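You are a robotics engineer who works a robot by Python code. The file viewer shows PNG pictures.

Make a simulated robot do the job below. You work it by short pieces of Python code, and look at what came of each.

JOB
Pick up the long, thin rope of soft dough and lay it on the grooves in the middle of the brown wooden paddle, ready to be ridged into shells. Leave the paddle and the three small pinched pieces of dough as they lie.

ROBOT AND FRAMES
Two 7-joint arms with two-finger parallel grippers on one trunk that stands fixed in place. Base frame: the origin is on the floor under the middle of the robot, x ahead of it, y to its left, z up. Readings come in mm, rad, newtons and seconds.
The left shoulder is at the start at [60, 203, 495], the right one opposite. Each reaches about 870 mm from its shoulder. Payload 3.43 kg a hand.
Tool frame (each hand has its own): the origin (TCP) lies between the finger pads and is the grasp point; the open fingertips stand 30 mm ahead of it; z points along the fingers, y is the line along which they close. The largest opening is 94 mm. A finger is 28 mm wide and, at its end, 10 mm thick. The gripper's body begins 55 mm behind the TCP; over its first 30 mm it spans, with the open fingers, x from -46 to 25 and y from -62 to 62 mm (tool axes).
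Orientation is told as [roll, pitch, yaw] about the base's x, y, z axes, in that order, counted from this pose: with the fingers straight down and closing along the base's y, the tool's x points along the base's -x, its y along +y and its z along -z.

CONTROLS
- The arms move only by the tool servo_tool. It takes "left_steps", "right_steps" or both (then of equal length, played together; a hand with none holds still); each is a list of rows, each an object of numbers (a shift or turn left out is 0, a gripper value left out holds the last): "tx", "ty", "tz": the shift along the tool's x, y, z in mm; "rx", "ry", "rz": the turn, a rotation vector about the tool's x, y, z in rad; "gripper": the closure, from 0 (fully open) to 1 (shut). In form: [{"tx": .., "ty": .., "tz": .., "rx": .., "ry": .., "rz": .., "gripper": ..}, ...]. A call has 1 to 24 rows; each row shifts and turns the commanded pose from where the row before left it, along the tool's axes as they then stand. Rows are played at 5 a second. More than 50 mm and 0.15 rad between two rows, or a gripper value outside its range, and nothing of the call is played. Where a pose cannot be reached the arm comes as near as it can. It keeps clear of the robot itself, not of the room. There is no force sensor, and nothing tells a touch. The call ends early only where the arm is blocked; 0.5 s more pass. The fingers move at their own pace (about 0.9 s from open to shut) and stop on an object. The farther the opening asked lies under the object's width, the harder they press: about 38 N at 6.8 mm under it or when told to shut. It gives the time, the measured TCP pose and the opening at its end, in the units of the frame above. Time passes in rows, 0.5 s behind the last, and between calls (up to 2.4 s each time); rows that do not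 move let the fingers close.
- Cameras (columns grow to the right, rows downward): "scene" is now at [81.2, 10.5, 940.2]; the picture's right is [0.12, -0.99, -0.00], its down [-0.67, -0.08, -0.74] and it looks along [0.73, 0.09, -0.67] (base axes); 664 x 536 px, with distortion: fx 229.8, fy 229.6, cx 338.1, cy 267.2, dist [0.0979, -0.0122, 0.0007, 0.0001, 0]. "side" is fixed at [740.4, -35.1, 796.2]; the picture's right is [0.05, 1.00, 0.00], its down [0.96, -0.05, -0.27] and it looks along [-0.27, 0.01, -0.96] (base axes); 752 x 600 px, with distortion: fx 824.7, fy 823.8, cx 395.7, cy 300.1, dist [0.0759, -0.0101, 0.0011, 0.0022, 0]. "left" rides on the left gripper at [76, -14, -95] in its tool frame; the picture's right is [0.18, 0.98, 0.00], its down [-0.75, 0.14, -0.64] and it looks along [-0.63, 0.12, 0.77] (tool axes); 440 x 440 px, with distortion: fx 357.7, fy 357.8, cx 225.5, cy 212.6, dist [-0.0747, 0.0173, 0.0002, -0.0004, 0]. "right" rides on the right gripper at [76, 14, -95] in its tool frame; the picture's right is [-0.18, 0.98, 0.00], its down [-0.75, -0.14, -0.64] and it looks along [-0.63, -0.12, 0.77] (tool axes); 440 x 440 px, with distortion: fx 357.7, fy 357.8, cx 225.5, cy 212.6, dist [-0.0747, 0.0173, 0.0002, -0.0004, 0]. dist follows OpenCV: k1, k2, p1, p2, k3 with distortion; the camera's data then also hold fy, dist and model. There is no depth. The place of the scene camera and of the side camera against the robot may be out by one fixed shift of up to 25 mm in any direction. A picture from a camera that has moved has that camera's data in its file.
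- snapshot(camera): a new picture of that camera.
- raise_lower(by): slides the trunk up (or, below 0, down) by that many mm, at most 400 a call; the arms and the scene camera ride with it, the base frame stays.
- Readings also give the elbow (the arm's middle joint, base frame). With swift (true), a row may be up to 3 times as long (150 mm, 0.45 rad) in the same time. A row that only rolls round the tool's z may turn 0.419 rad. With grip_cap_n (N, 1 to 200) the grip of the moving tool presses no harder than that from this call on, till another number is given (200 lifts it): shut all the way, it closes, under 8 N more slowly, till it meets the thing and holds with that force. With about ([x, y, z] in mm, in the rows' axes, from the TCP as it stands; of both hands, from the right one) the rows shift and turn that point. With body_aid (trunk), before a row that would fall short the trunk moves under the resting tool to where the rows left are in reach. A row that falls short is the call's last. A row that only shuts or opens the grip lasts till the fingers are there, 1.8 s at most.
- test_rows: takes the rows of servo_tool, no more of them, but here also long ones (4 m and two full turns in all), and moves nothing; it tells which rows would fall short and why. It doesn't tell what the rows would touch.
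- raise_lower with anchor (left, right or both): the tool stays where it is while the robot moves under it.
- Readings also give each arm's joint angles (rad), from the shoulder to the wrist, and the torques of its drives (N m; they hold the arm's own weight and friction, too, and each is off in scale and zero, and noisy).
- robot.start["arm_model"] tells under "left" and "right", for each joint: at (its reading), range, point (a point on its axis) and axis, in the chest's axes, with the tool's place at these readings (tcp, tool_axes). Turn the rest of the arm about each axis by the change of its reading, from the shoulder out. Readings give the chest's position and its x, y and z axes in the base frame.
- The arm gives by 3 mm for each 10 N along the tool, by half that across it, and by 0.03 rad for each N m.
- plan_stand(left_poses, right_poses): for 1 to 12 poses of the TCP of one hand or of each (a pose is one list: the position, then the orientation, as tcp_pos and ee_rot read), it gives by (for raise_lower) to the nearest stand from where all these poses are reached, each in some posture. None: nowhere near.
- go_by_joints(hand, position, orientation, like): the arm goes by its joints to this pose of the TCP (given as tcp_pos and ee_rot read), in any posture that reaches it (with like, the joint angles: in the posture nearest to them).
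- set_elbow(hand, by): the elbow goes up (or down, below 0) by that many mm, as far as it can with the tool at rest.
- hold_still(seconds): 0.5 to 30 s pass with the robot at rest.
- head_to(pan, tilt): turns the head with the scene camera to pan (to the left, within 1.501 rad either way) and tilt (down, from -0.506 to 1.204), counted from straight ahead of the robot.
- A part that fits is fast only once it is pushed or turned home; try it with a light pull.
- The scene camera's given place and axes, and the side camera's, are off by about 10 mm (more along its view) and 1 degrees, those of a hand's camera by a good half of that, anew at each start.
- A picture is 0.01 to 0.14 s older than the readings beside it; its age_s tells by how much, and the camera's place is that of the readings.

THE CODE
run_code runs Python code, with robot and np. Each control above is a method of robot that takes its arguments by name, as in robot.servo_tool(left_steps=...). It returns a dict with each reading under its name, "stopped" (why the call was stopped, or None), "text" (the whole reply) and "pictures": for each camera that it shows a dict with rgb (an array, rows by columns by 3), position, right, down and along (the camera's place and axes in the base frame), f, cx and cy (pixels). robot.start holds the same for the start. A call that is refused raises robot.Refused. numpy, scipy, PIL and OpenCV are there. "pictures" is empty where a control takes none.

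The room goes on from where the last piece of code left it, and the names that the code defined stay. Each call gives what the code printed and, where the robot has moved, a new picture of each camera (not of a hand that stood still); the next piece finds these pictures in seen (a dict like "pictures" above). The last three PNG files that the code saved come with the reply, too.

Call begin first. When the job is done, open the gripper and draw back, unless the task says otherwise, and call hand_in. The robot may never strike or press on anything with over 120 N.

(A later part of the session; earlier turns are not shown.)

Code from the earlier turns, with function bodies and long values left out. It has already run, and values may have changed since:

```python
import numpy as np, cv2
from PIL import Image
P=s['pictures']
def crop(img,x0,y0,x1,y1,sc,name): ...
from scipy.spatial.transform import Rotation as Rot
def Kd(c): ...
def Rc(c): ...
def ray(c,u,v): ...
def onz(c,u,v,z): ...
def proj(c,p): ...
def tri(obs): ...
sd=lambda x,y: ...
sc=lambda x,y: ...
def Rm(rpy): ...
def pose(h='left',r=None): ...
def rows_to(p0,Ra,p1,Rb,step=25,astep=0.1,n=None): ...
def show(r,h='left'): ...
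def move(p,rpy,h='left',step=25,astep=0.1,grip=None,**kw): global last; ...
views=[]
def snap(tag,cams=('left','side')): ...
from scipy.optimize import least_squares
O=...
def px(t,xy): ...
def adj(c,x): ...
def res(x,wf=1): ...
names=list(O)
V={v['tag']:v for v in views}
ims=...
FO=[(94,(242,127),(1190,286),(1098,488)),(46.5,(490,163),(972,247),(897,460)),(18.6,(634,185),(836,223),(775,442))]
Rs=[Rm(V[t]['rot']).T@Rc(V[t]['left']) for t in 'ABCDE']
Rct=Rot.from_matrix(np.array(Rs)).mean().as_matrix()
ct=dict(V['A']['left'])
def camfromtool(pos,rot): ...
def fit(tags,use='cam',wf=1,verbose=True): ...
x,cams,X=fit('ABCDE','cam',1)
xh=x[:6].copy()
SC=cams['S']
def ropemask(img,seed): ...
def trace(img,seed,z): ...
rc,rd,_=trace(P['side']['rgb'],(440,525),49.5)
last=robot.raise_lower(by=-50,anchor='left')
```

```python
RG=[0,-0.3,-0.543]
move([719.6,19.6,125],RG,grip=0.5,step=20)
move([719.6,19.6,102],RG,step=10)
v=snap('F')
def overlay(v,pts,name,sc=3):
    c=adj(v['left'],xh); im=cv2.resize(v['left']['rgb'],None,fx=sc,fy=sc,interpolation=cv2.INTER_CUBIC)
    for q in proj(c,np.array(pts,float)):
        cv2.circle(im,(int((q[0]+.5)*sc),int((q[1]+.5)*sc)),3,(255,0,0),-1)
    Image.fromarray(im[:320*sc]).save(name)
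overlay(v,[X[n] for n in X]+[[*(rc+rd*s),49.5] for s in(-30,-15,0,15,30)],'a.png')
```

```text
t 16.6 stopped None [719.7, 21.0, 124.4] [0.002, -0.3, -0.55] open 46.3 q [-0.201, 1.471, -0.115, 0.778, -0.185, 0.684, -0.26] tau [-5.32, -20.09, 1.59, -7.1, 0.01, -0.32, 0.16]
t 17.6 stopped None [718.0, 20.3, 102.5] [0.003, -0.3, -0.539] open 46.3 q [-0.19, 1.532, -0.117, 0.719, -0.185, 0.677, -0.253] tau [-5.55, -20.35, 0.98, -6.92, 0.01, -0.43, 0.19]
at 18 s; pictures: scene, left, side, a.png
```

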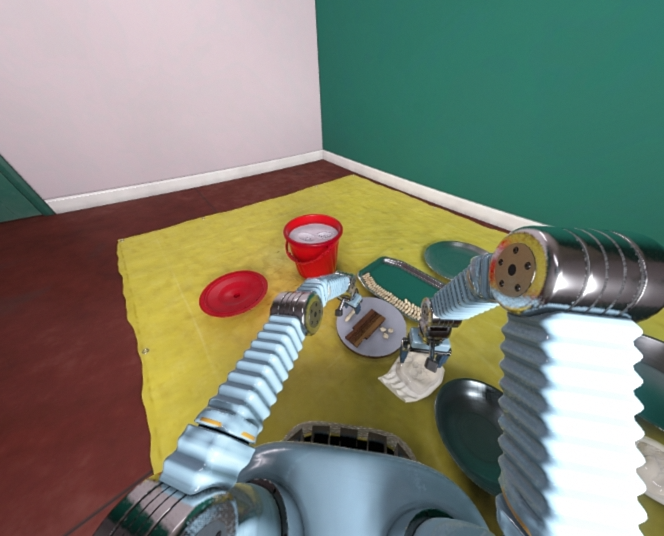

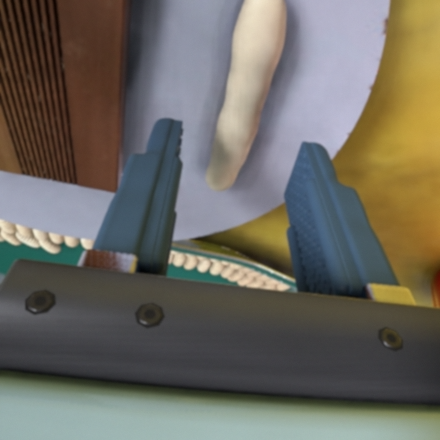

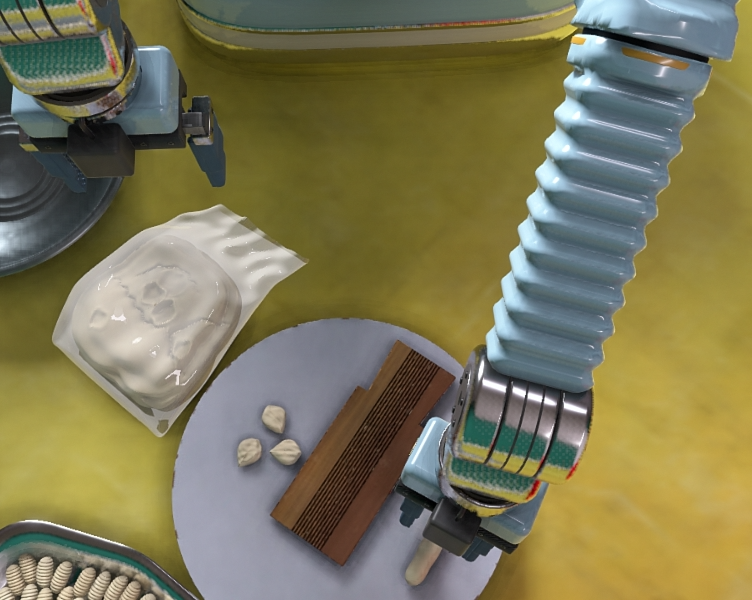

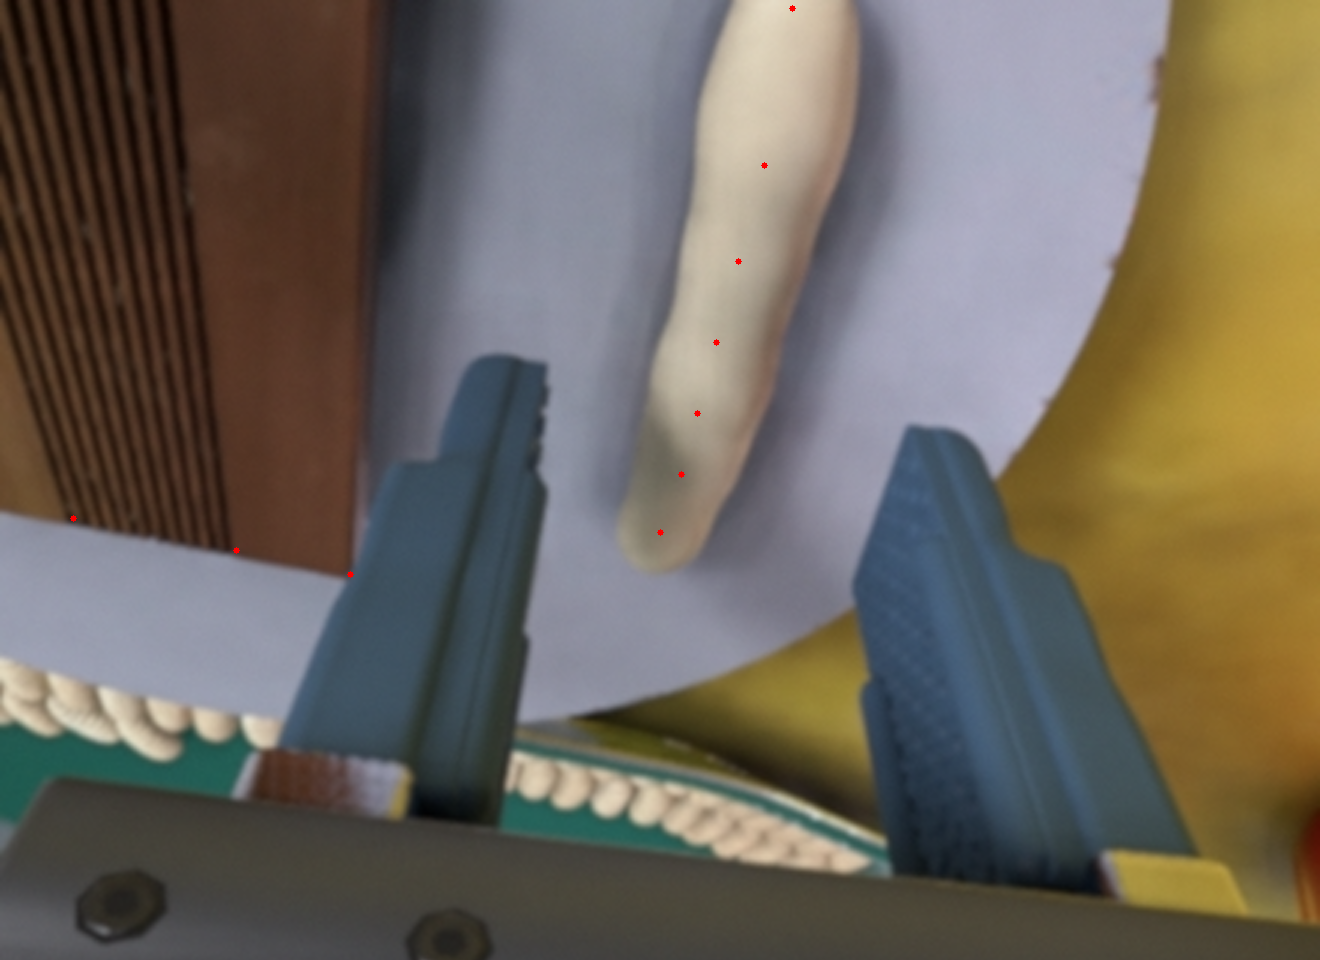

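```python
move([719.8,19.8,86],RG,step=8)
move([719.8,19.8,77],RG,step=4)
v=snap('G')
def tips(v,z=None):
    R=Rm(v['rot']);o=v['open']/2+.9
    return [v['pos']+R@np.array([a*13.5,b*o,30]) for a in(1,-1) for b in(-1,1)]
print(np.array(tips(v)).round(1))
overlay(v,[X[n] for n in X]+[[*(rc+rd*s),49.5] for s in(-30,-15,0,15,30)]+[[t[0],t[1],42] for t in tips(v)[:2]],'a.png')
```

```text
t 18.5 stopped None [721.5, 19.2, 85.2] [-0.008, -0.299, -0.539] open 46.3 q [-0.169, 1.6, -0.105, 0.623, -0.18, 0.709, -0.272] tau [-4.74, -20.32, 1.15, -7.18, 0.02, -0.38, 0.14]
t 19.6 stopped None [720.9, 19.4, 76.0] [0.002, -0.302, -0.548] open 46.3 q [-0.168, 1.616, -0.108, 0.616, -0.185, 0.695, -0.279] tau [-5.31, -19.69, 1.49, -7.54, 0.17, -0.28, 0.14]
[[705.    1.   43.3]
 [730.1  42.1  43.4]
 [727.  -12.4  51.3]
 [752.1  28.6  51.4]]
at 20 s; pictures: scene, left, side, a.png
```

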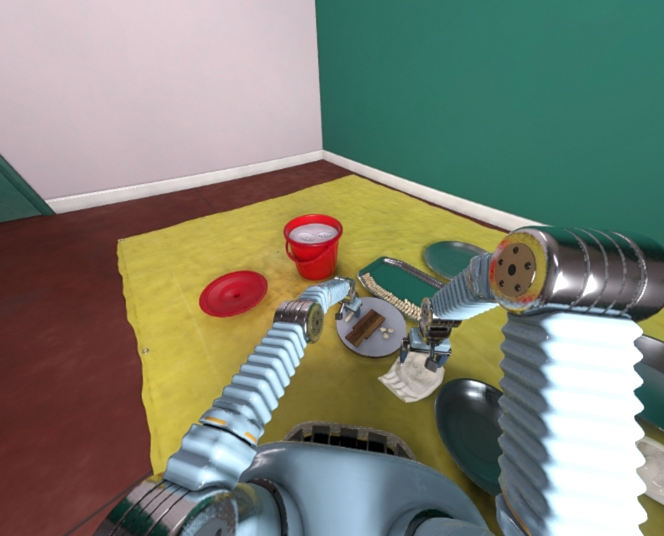

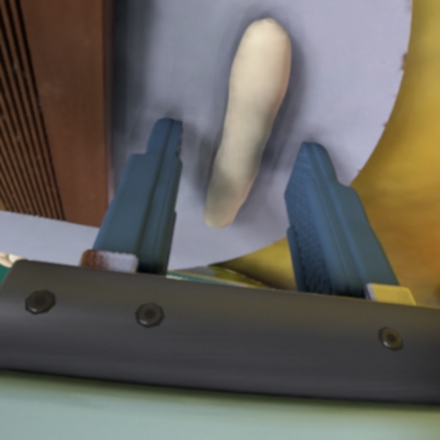

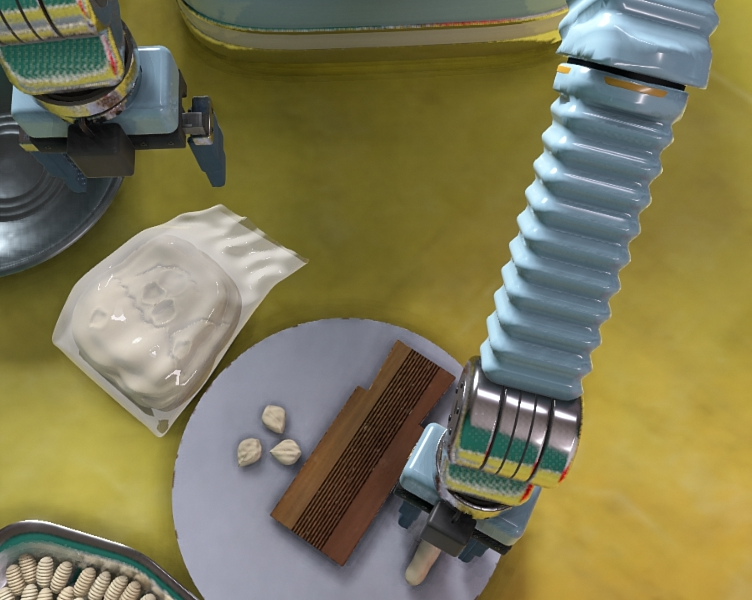

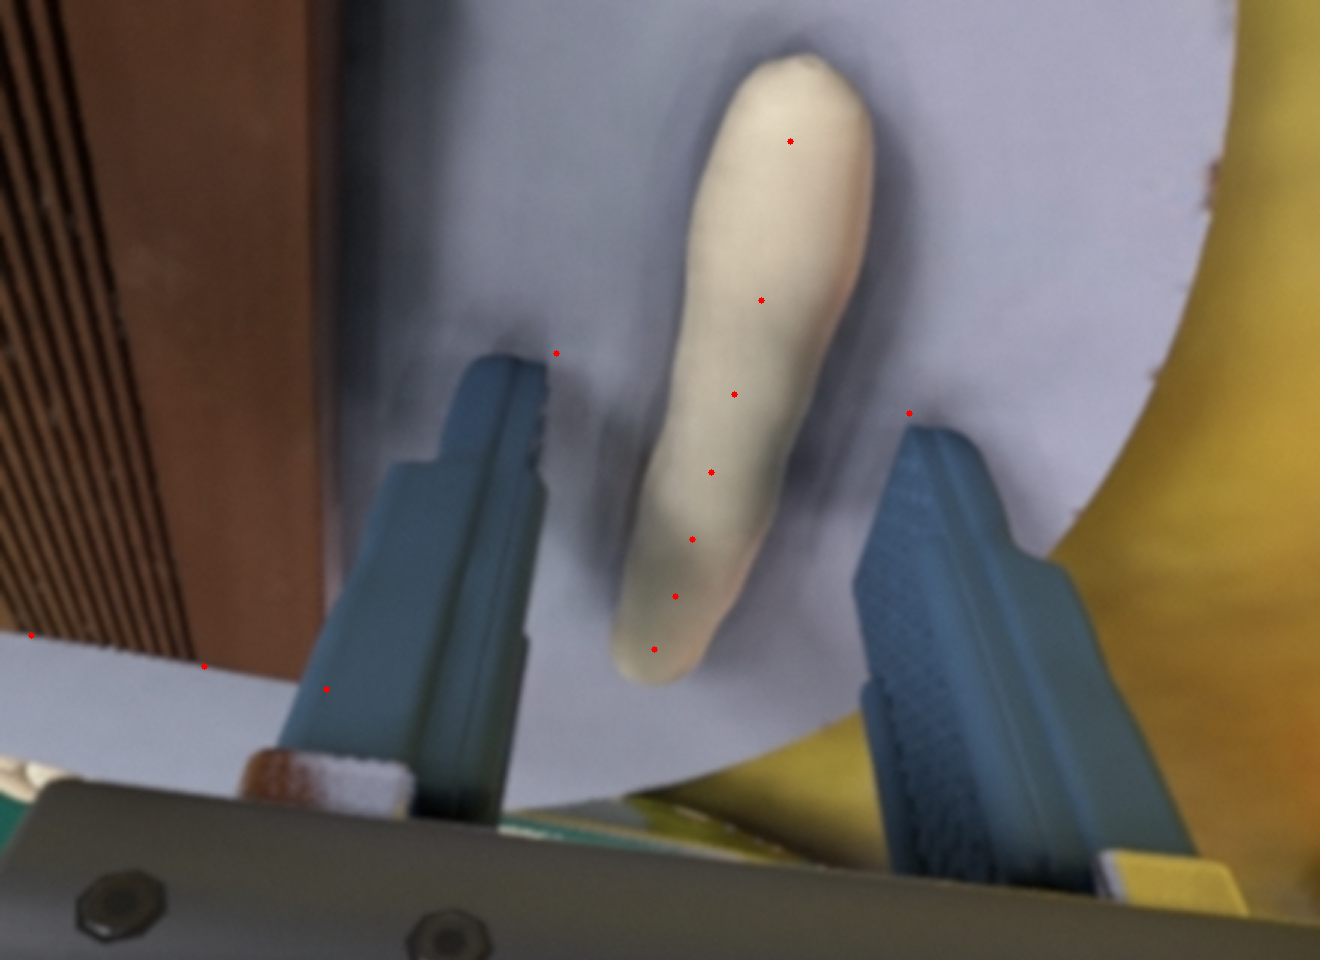

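```python
last=robot.servo_tool(left_steps=[{'gripper':0.73},{}],grip_cap_n=3); show(last)
last=robot.servo_tool(left_steps=[{'gripper':0.88},{},{},{},{}],grip_cap_n=3); show(last); print(last['text'])
v=snap('H'); crop(v['left']['rgb'],100,0,400,300,4,'a.png')
```

```text
t 21.4 stopped None [720.6, 18.9, 76.2] [0.008, -0.303, -0.55] open 24.5 q [-0.171, 1.613, -0.113, 0.625, -0.188, 0.688, -0.272] tau [-5.39, -19.93, 1.08, -7.04, 0.04, -0.29, 0.15]
t 23.9 stopped None [719.7, 18.3, 77.1] [0.002, -0.307, -0.547] open 11.3 q [-0.168, 1.611, -0.108, 0.63, -0.185, 0.682, -0.278] tau [-4.94, -19.95, 1.41, -6.82, 0.09, -0.34, 0.17]
t: 23.9
left_tcp_pos: [719.7, 18.3, 77.1]
left_ee_rot: [0.002, -0.307, -0.547]
left_opening: 11.3
left_joint angles: [-0.168, 1.611, -0.108, 0.63, -0.185, 0.682, -0.278]
left_joint torques: [-4.94, -19.95, 1.41, -6.82, 0.09, -0.34, 0.17]
left_elbow: [395.5, 135.0, 415.2]
right_tcp_pos: [452.4, -200.9, 225.4]
right_ee_rot: [0.001, -0.003, -0.001]
right_opening: 93.9
right_joint angles: [-0.412, 0.686, -0.504, 2.103, -0.098, 0.419, 0.096]
right_joint torques: [-5.64, -12.21, 0.27, -2.71, -0.06, 0.05, -0.16]
right_elbow: [287.7, -212.7, 706.3]
left joints allow a turn about the tool's z of: [2.967, -3.665]
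trunk travel left (down, up): [0.0, 250.0]
chest position: [-1.2, -0.7, 446.8]
chest axes: [[1.0, 0.0, 0.0009], [0.0, 1.0, 0.0029], [-0.0009, -0.0029, 1.0]]
head pan, tilt: [0.115, 0.74]
at 24 s; pictures: scene, left, side, a.png
```

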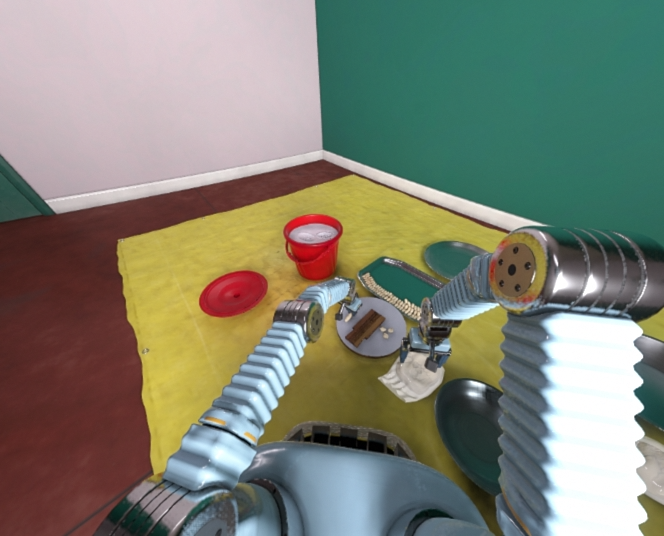

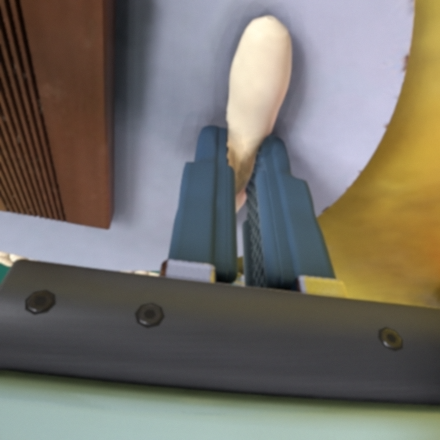

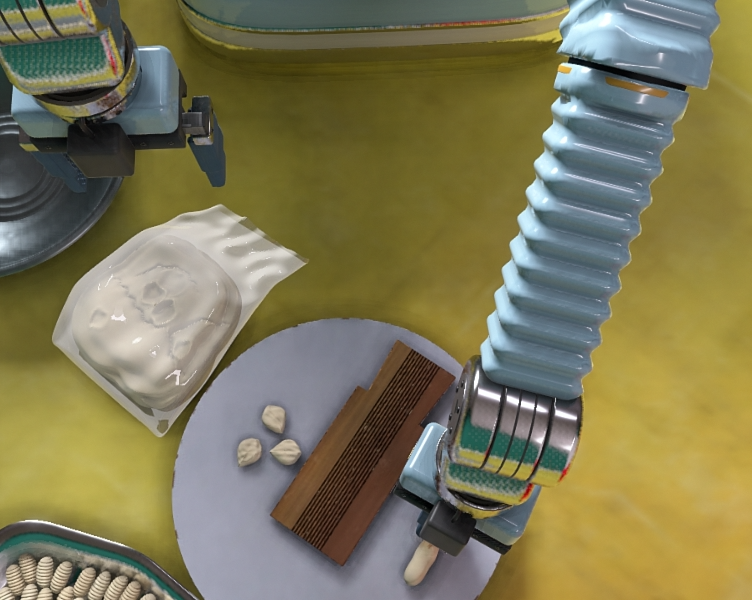

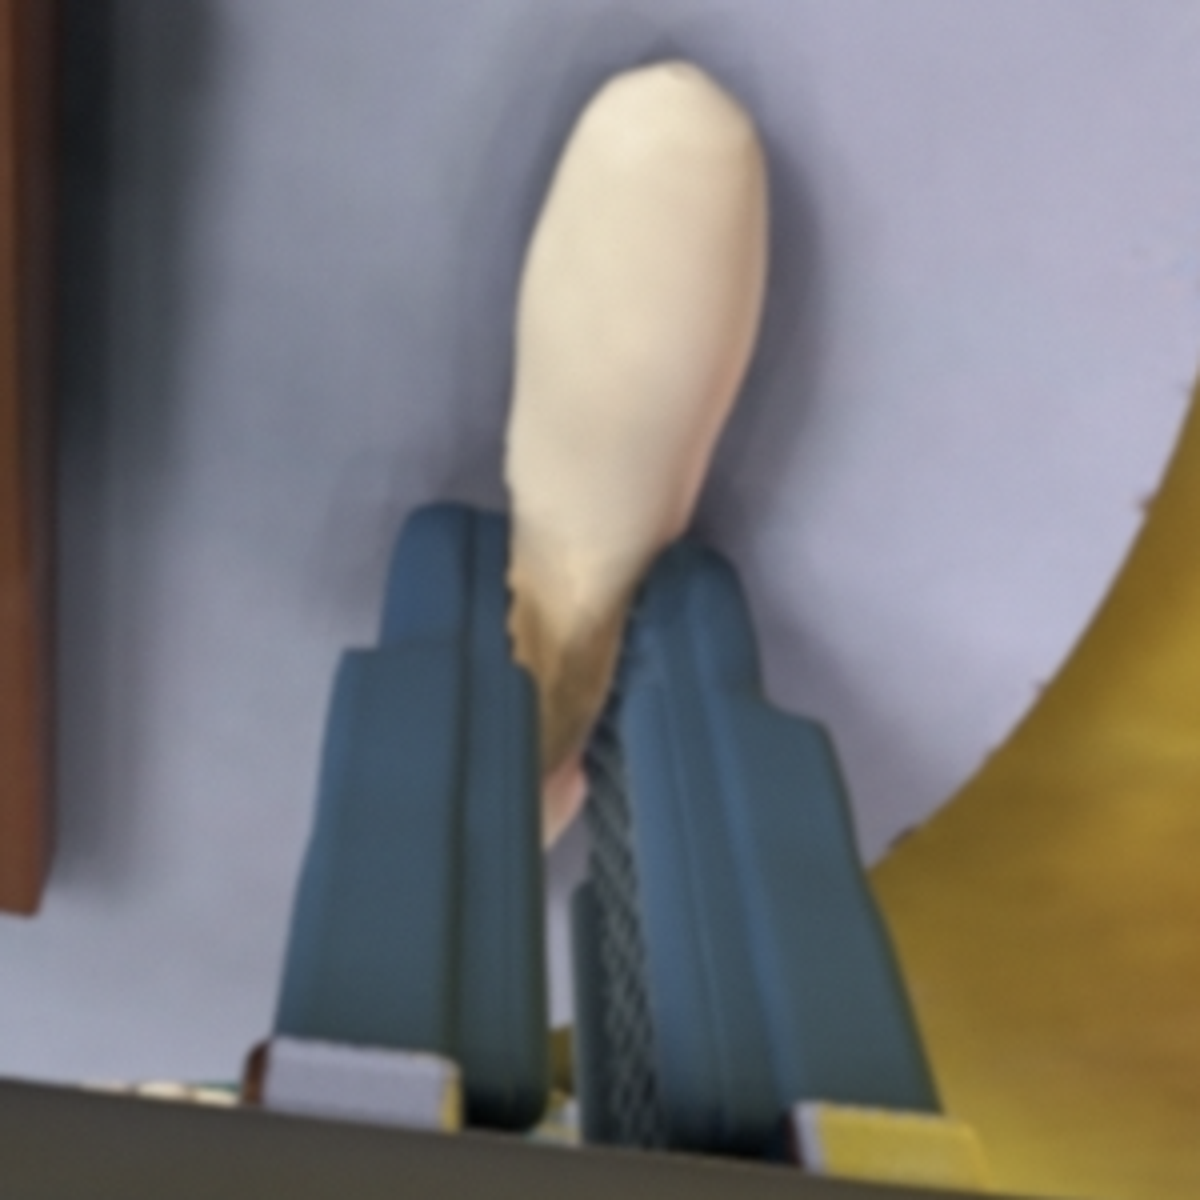

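```python
def shift(d,n,**kw):
    global last
    p0,Ra=pose(); rows=rows_to(p0,Ra,p0+np.array(d,float),Ra,n=n)
    last=robot.servo_tool(left_steps=rows,**kw); show(last); return last
shift([0,0,15],5)
v=snap('I'); crop(v['left']['rgb'],100,0,400,300,3,'a.png'); crop(v['side']['rgb'],340,440,540,600,5,'b.png')
```

```text
t 25.4 stopped None [721.5, 18.8, 93.5] [0.002, -0.307, -0.547] open 11.2 q [-0.18, 1.562, -0.11, 0.684, -0.185, 0.679, -0.271] tau [-5.32, -19.96, 1.26, -7.45, 0.07, -0.31, 0.15]
at 25 s; pictures: scene, left, side, a.png, b.png
```

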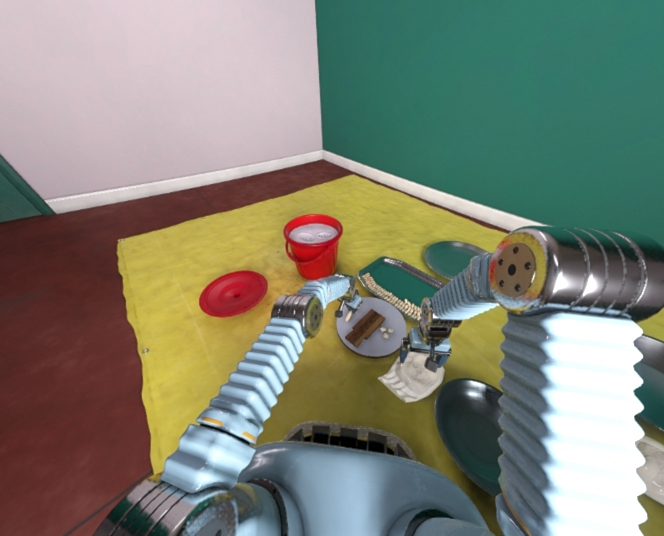

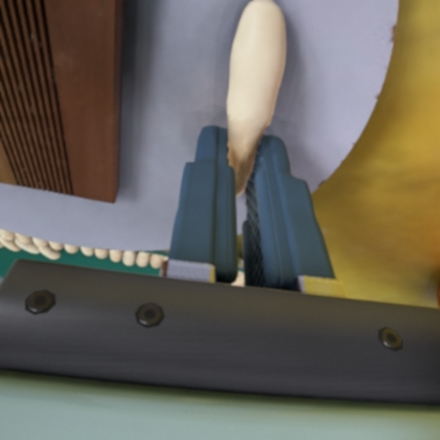

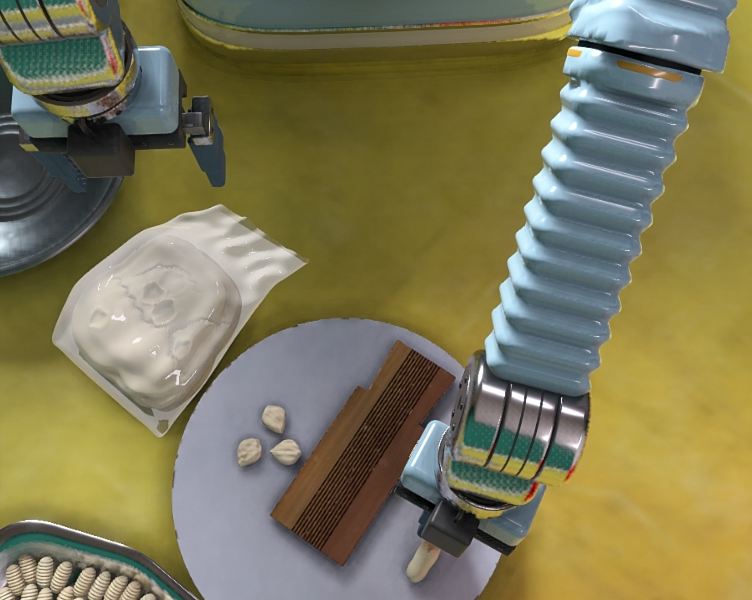

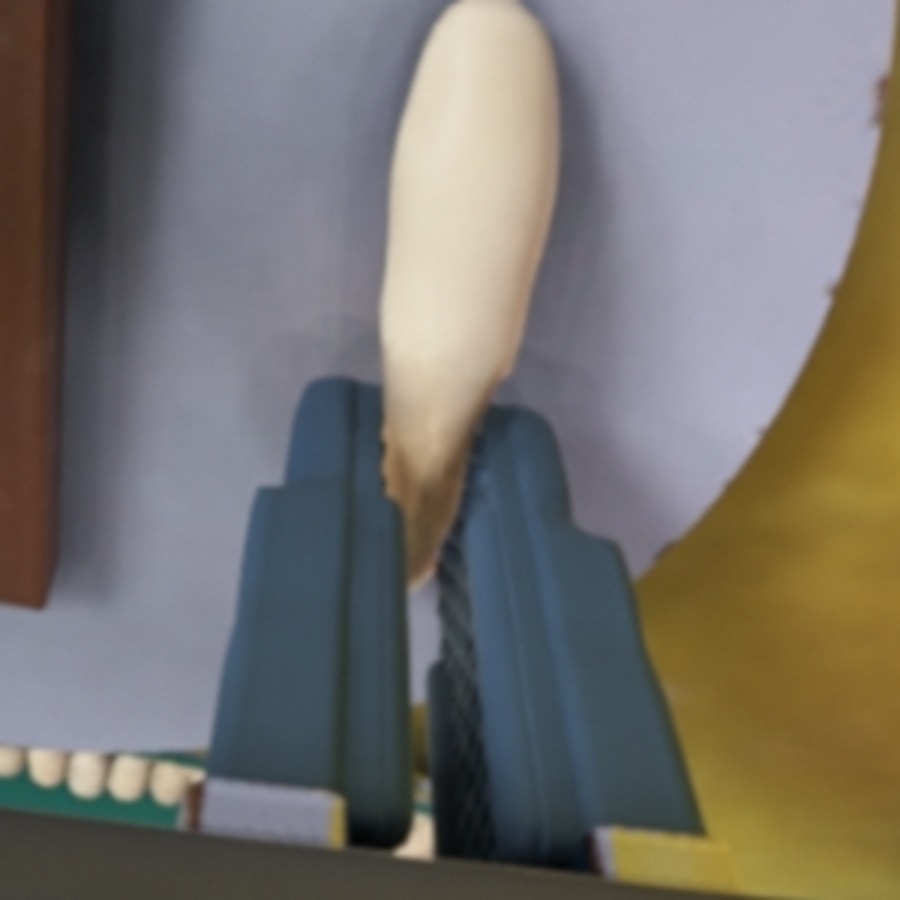

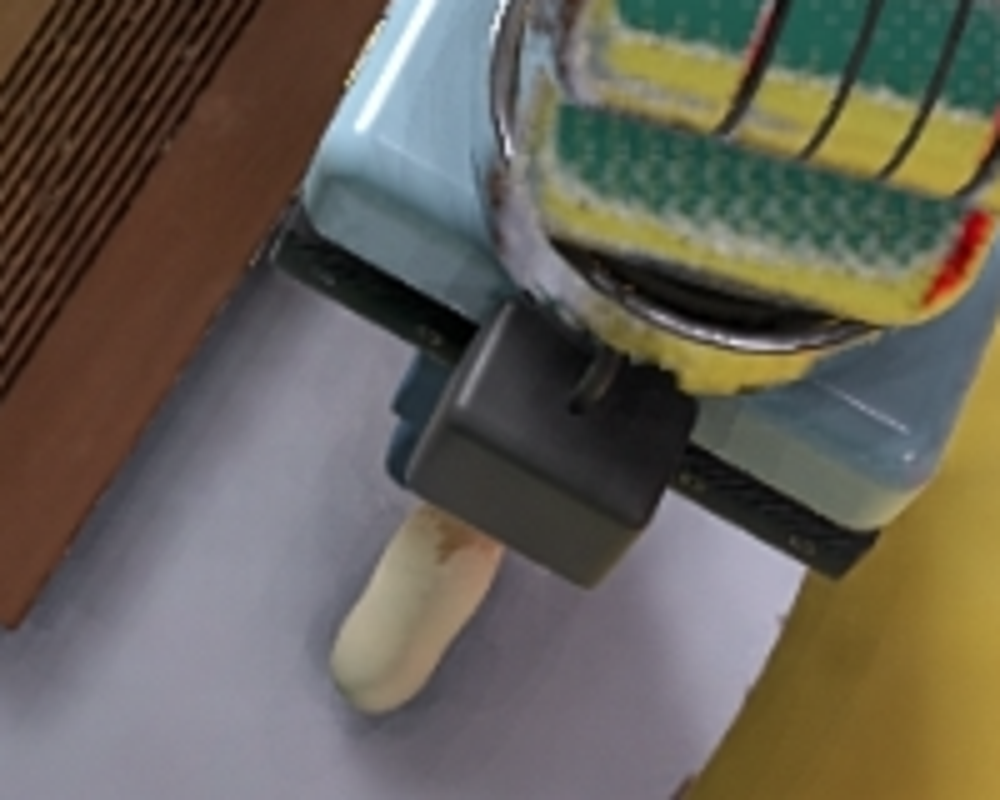

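```python
shift([-3,1,32],6)
v=snap('J',('left','side','scene','right')); crop(v['left']['rgb'],100,0,400,300,3,'a.png'); crop(v['side']['rgb'],340,440,540,600,5,'b.png'); crop(v['scene']['rgb'],320,280,400,360,10,'c.png')
```

```text
t 26.9 stopped None [718.2, 18.9, 124.6] [0.002, -0.307, -0.547] open 11.1 q [-0.204, 1.466, -0.115, 0.798, -0.187, 0.665, -0.253] tau [-5.56, -19.83, 1.48, -7.75, 0.08, -0.29, 0.17]
at 27 s; pictures: scene, left, side, a.png, b.png, c.png
```

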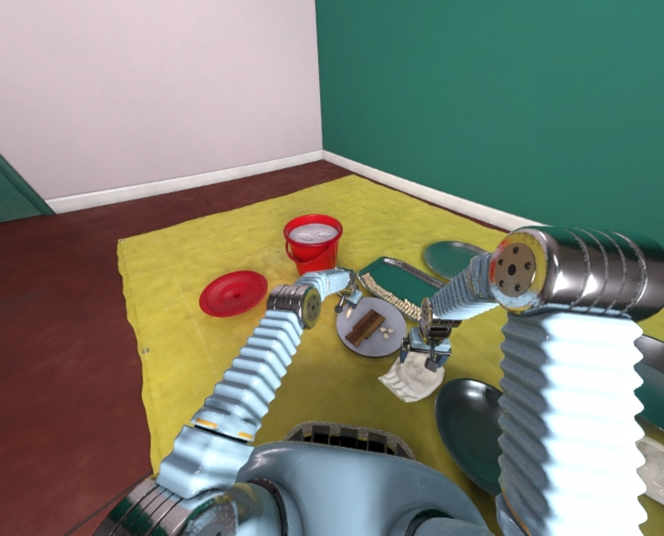

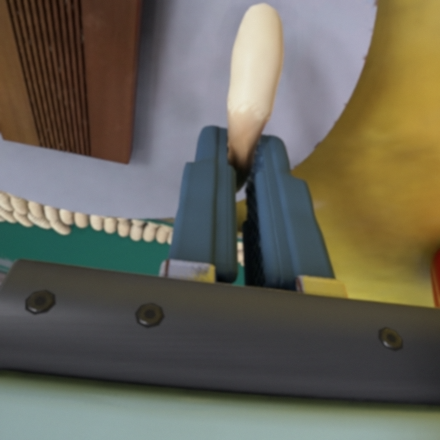

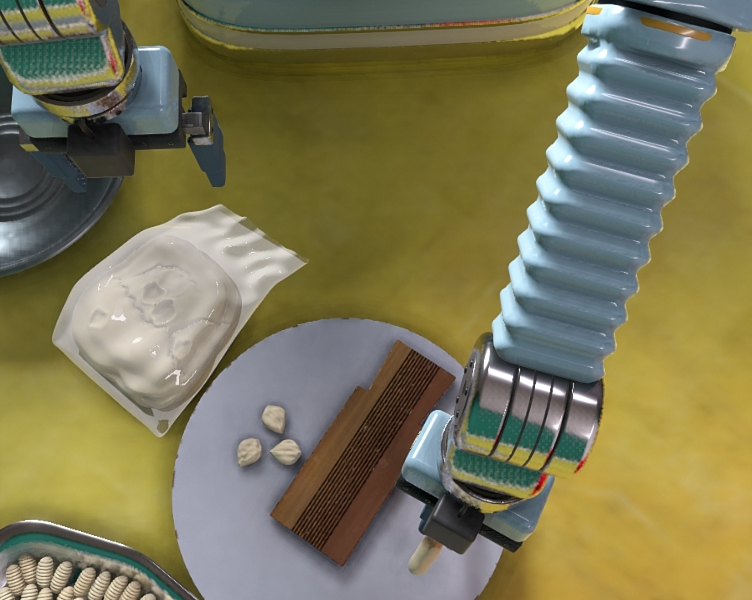

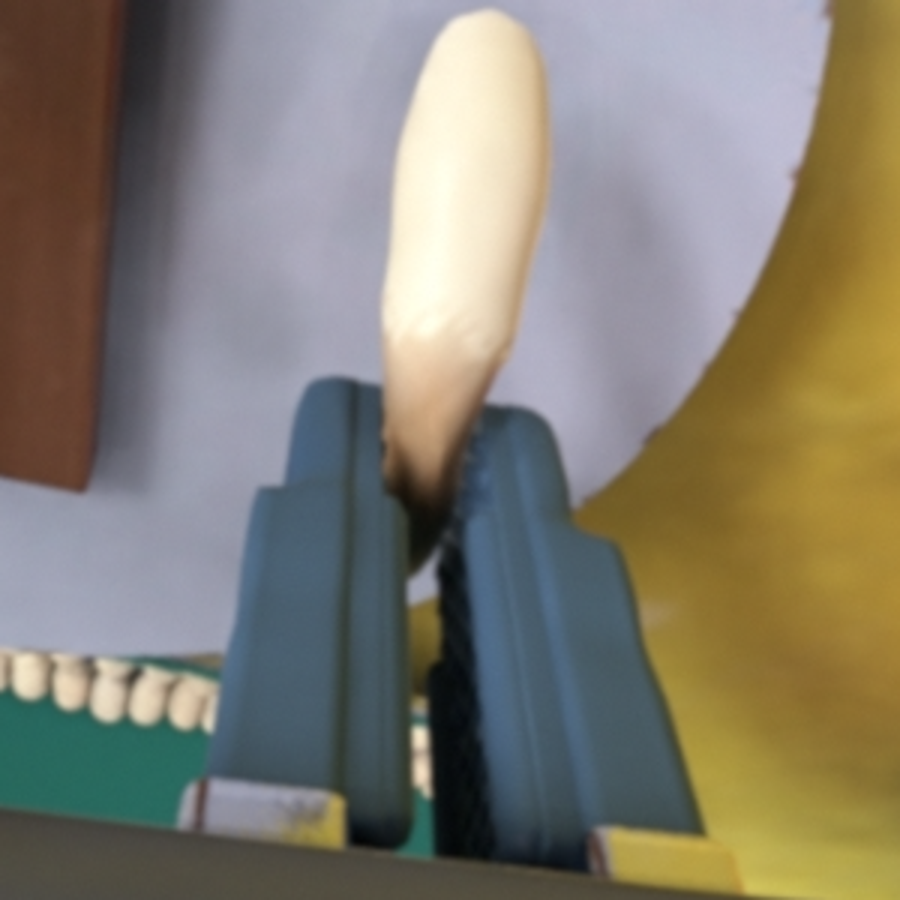

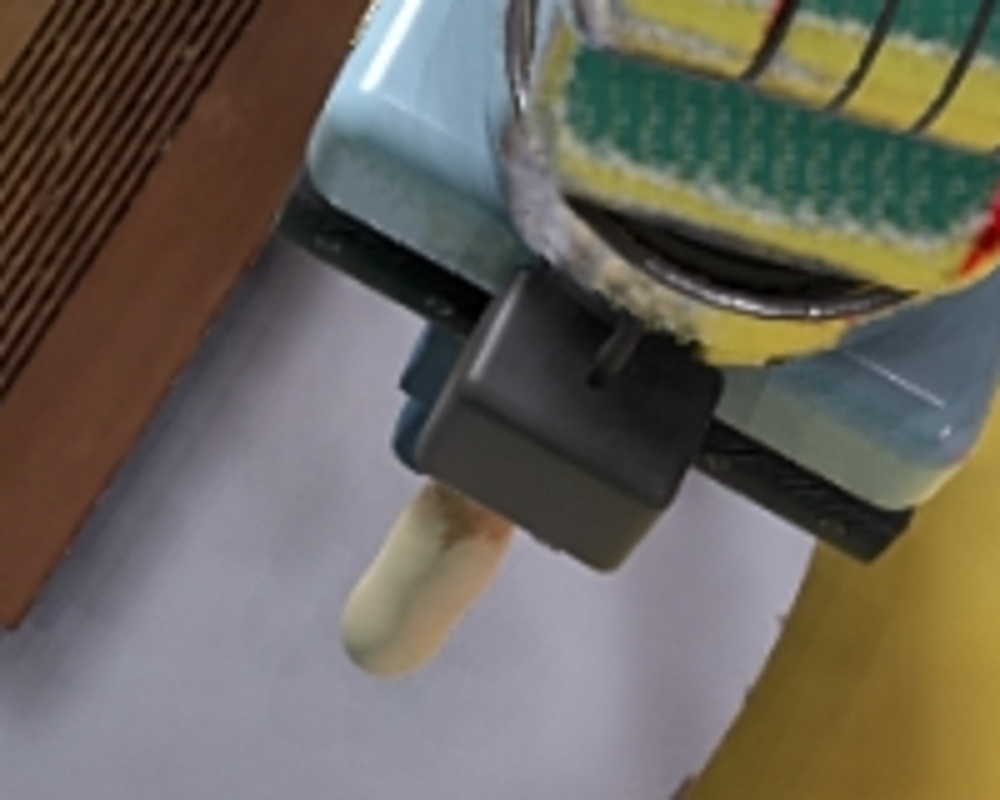

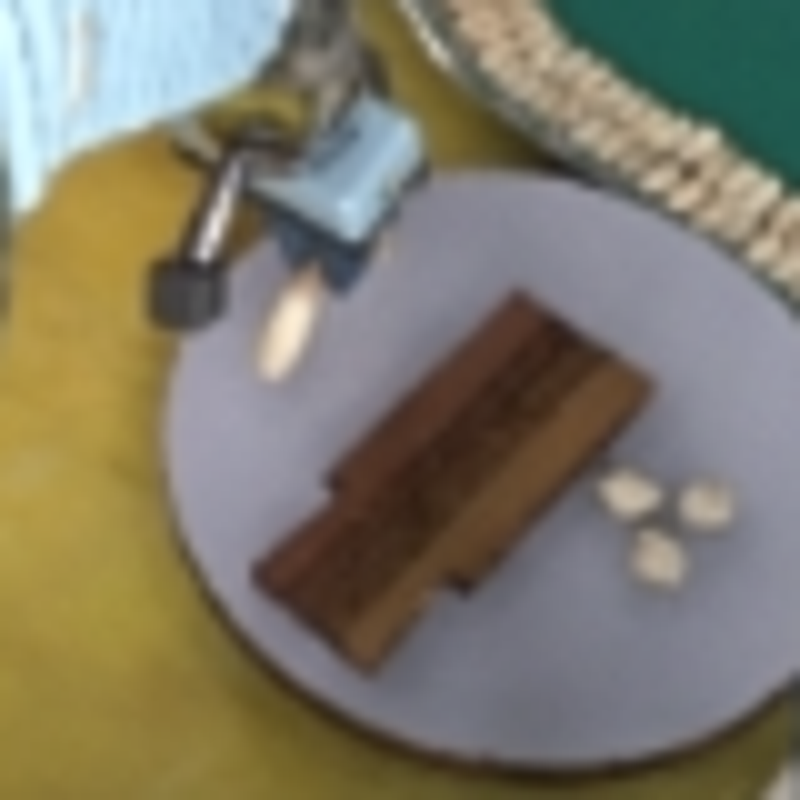

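```python
def onplane(c,u,v_,view):
    o,r=ray(c,u,v_); n=Rm(view['rot'])[:,1]; return o+r*((view['pos']-o)@n)/(r@n)
hc=adj(v['left'],xh); scn=v['scene']
print('near end',onplane(hc,262,19,v).round(1),'far end',onplane(SC,417,567,v).round(1),onz(SC,417,567,75).round(1))
gn=(X['gnR']+X['gnL'])/2; gf=(X['gfR']+X['gfL'])/2; gd=(gf-gn)[:2]; gd/=np.linalg.norm(gd); gy=np.arctan2(gd[1],gd[0]); gc=(gn+gf)/2
print('groove centre',gc.round(1),'yaw',round(gy,3))
TP=gc[:2]+gd*(4-6.5); RP=[0,-0.3,gy]; print(TP)
shift([0,0,10],2)
move([*TP,135],RP,step=10)
v=snap('K',('left','side','scene','right'))
overlay(v,[X[n] for n in X]+[[*(gc[:2]+gd*s),53.5] for s in range(-90,91,15)],'a.png'); crop(v['side']['rgb'],250,340,490,600,4,'b.png'); crop(v['right']['rgb'],240,100,440,300,4,'c.png')
```

```text
near end [691.4  35.4  60.7] far end [759.2  -5.8  23.2] [758.   -7.5  75. ]
groove centre [655.4 -43.4  53.6] yaw -0.632
[653.398 -41.909]
t 27.8 stopped None [717.2, 20.2, 135.7] [0.002, -0.307, -0.547] open 11.1 q [-0.209, 1.438, -0.115, 0.822, -0.187, 0.668, -0.251] tau [-5.57, -19.33, 1.5, -7.75, 0.08, -0.22, 0.14]
t 30.2 stopped None [652.4, -42.7, 133.2] [0.003, -0.298, -0.625] open 11.1 q [-0.356, 1.344, -0.143, 1.138, -0.204, 0.497, -0.161] tau [-4.62, -18.86, 1.38, -6.48, 0.06, -0.43, 0.18]
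at 30 s; pictures: scene, left, side, a.png, b.png, c.png
```

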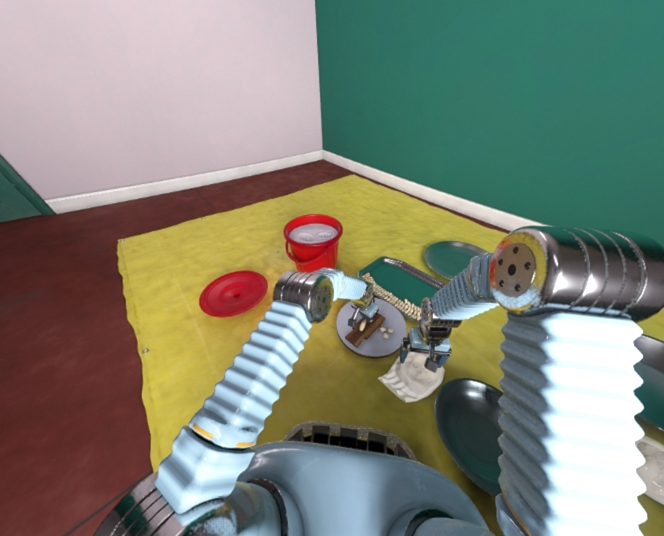

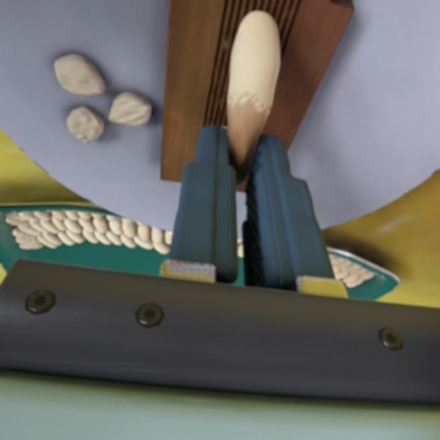

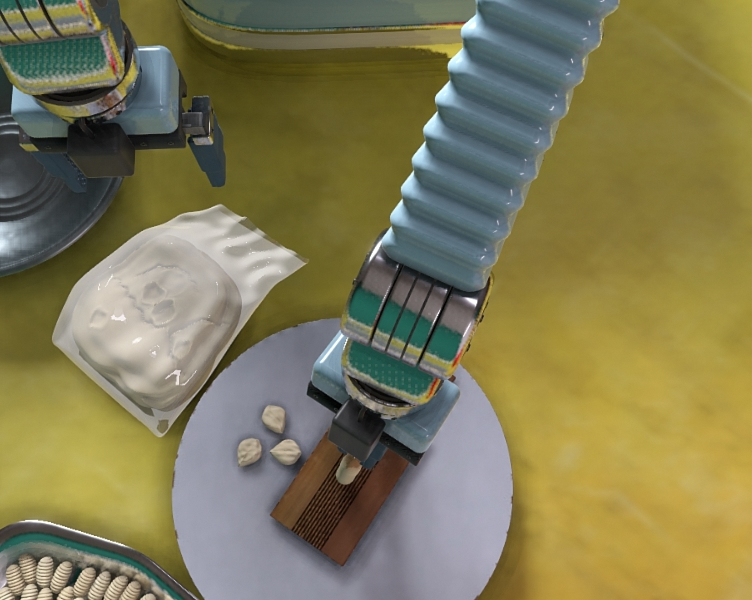

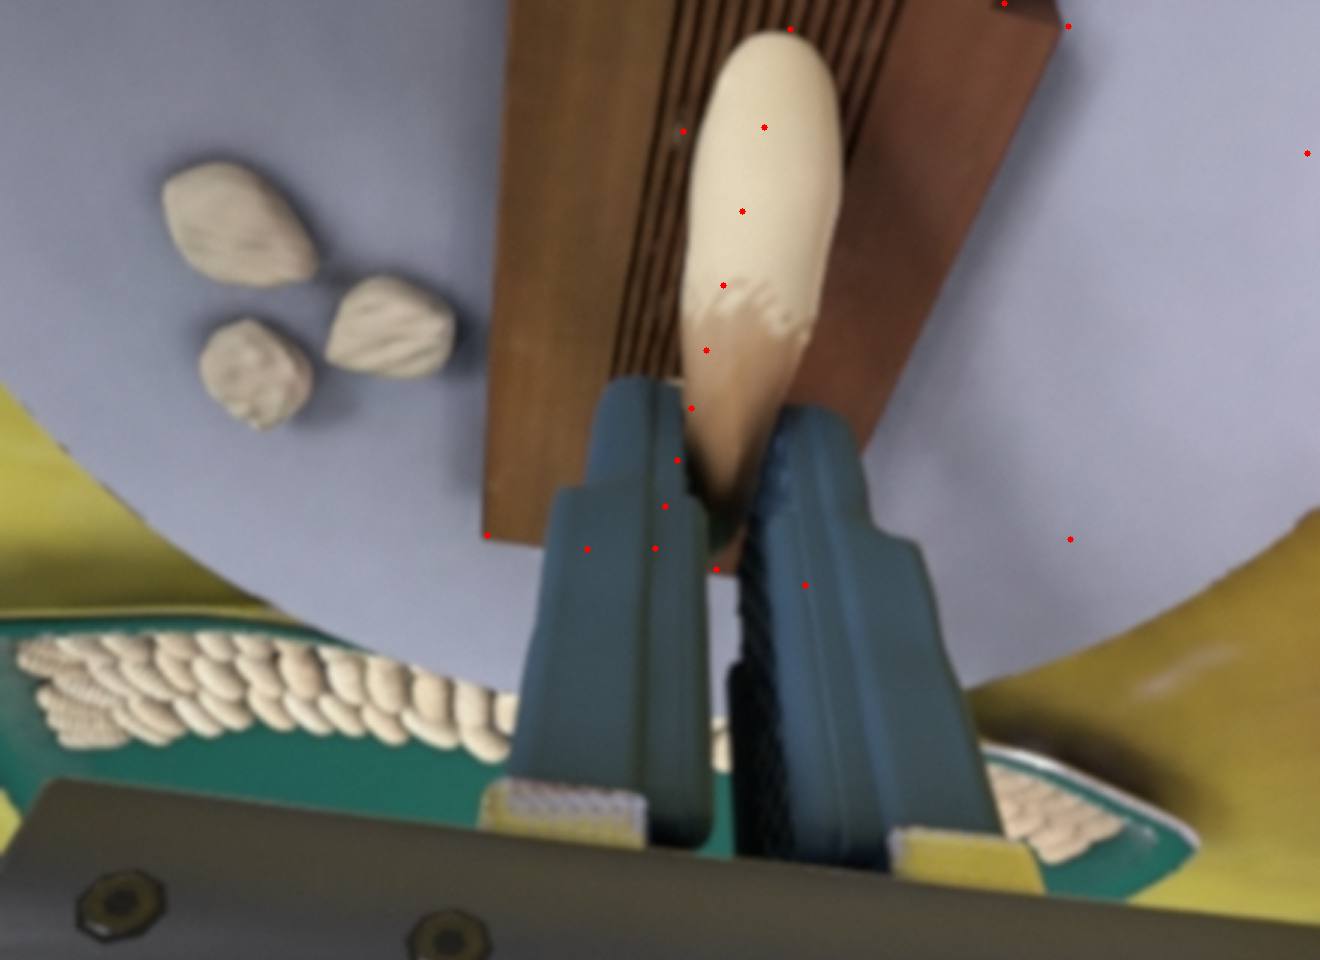

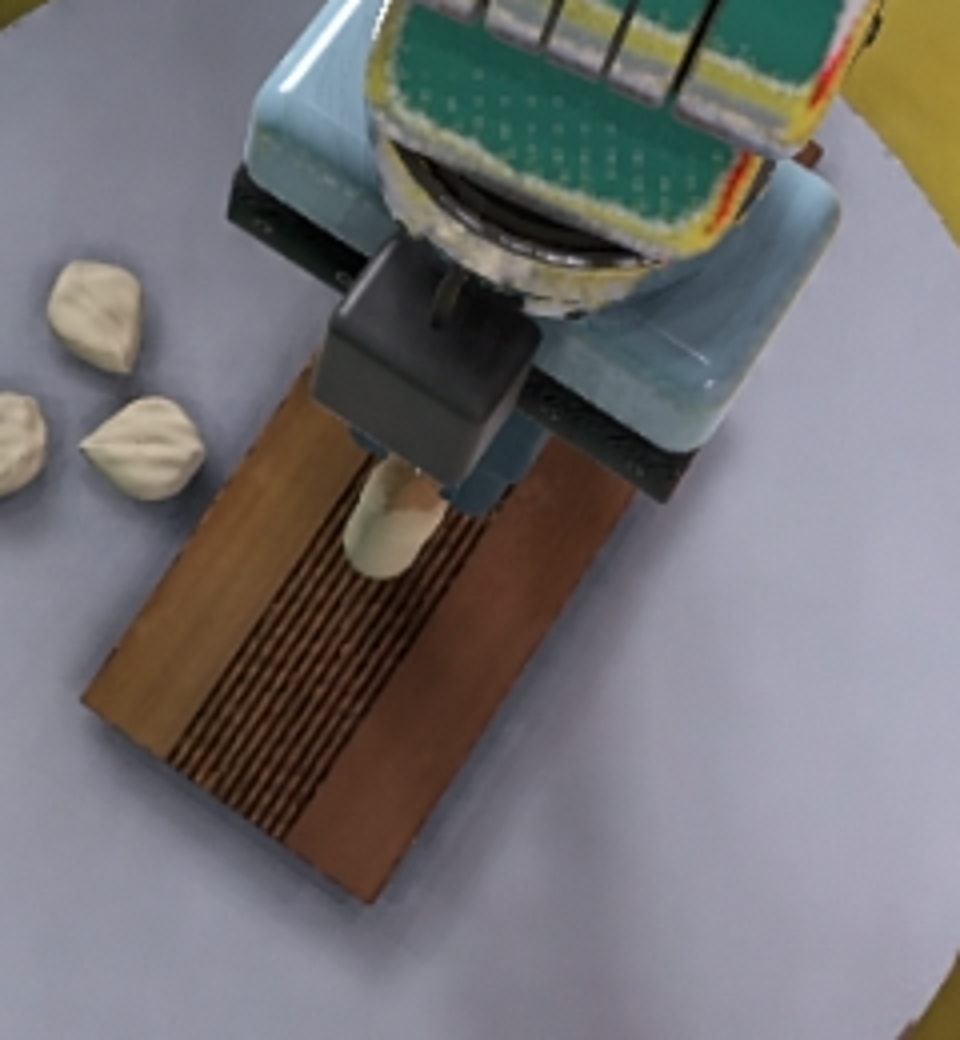

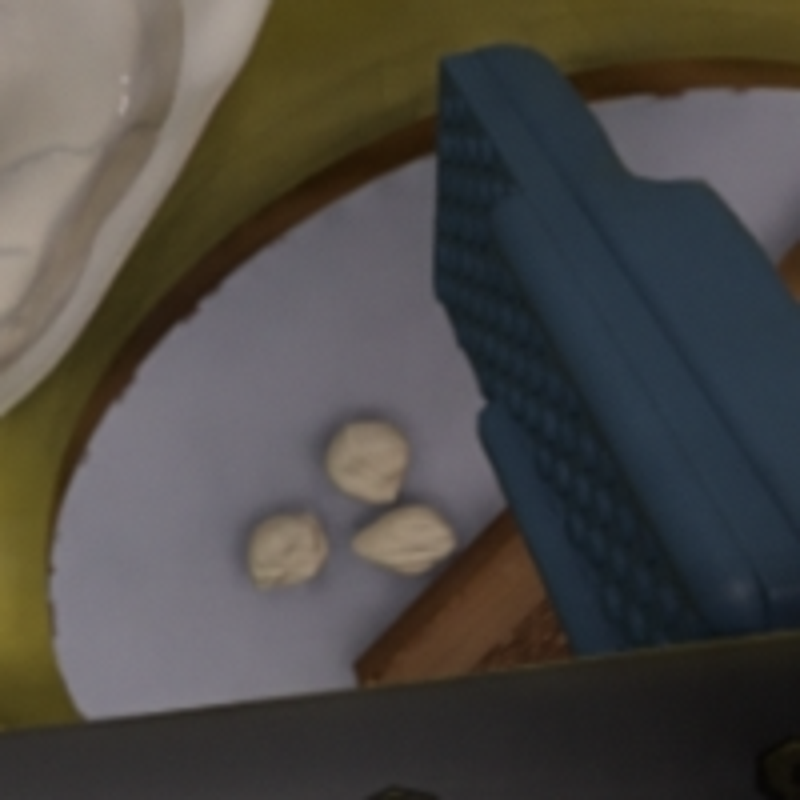

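```python
p0,Ra=pose('right'); tgt=np.array([535,-205,165.]); RR=[0,-0.3,0.9]
rows=rows_to(p0,Ra,tgt,Rm(RR),step=40,astep=0.14)
t=robot.test_rows(right_steps=rows)['text']; print(t,len(rows))
if 'every row is in reach' in t:
    last=robot.servo_tool(right_steps=rows); show(last,'right'); show(last)
    v=snap('L',('left','side','right')); crop(v['right']['rgb'],80,80,380,300,4,'a.png')
```

```text
every row is in reach 7
t 32.9 stopped None [534.7, -204.6, 163.8] [0.0, -0.302, 0.896] open 93.9 q [0.188, 0.824, 0.026, 1.881, -0.407, 0.253, -0.719] tau [-7.12, -15.05, 2.72, -2.39, 0.06, -0.23, -0.02]
t 32.9 stopped None [652.3, -42.7, 132.8] [0.001, -0.298, -0.625] open 11.1 q [-0.354, 1.344, -0.141, 1.138, -0.204, 0.497, -0.161] tau [-4.96, -19.22, 1.62, -6.66, 0.03, -0.33, 0.18]
at 33 s; pictures: scene, right, side, a.png
```

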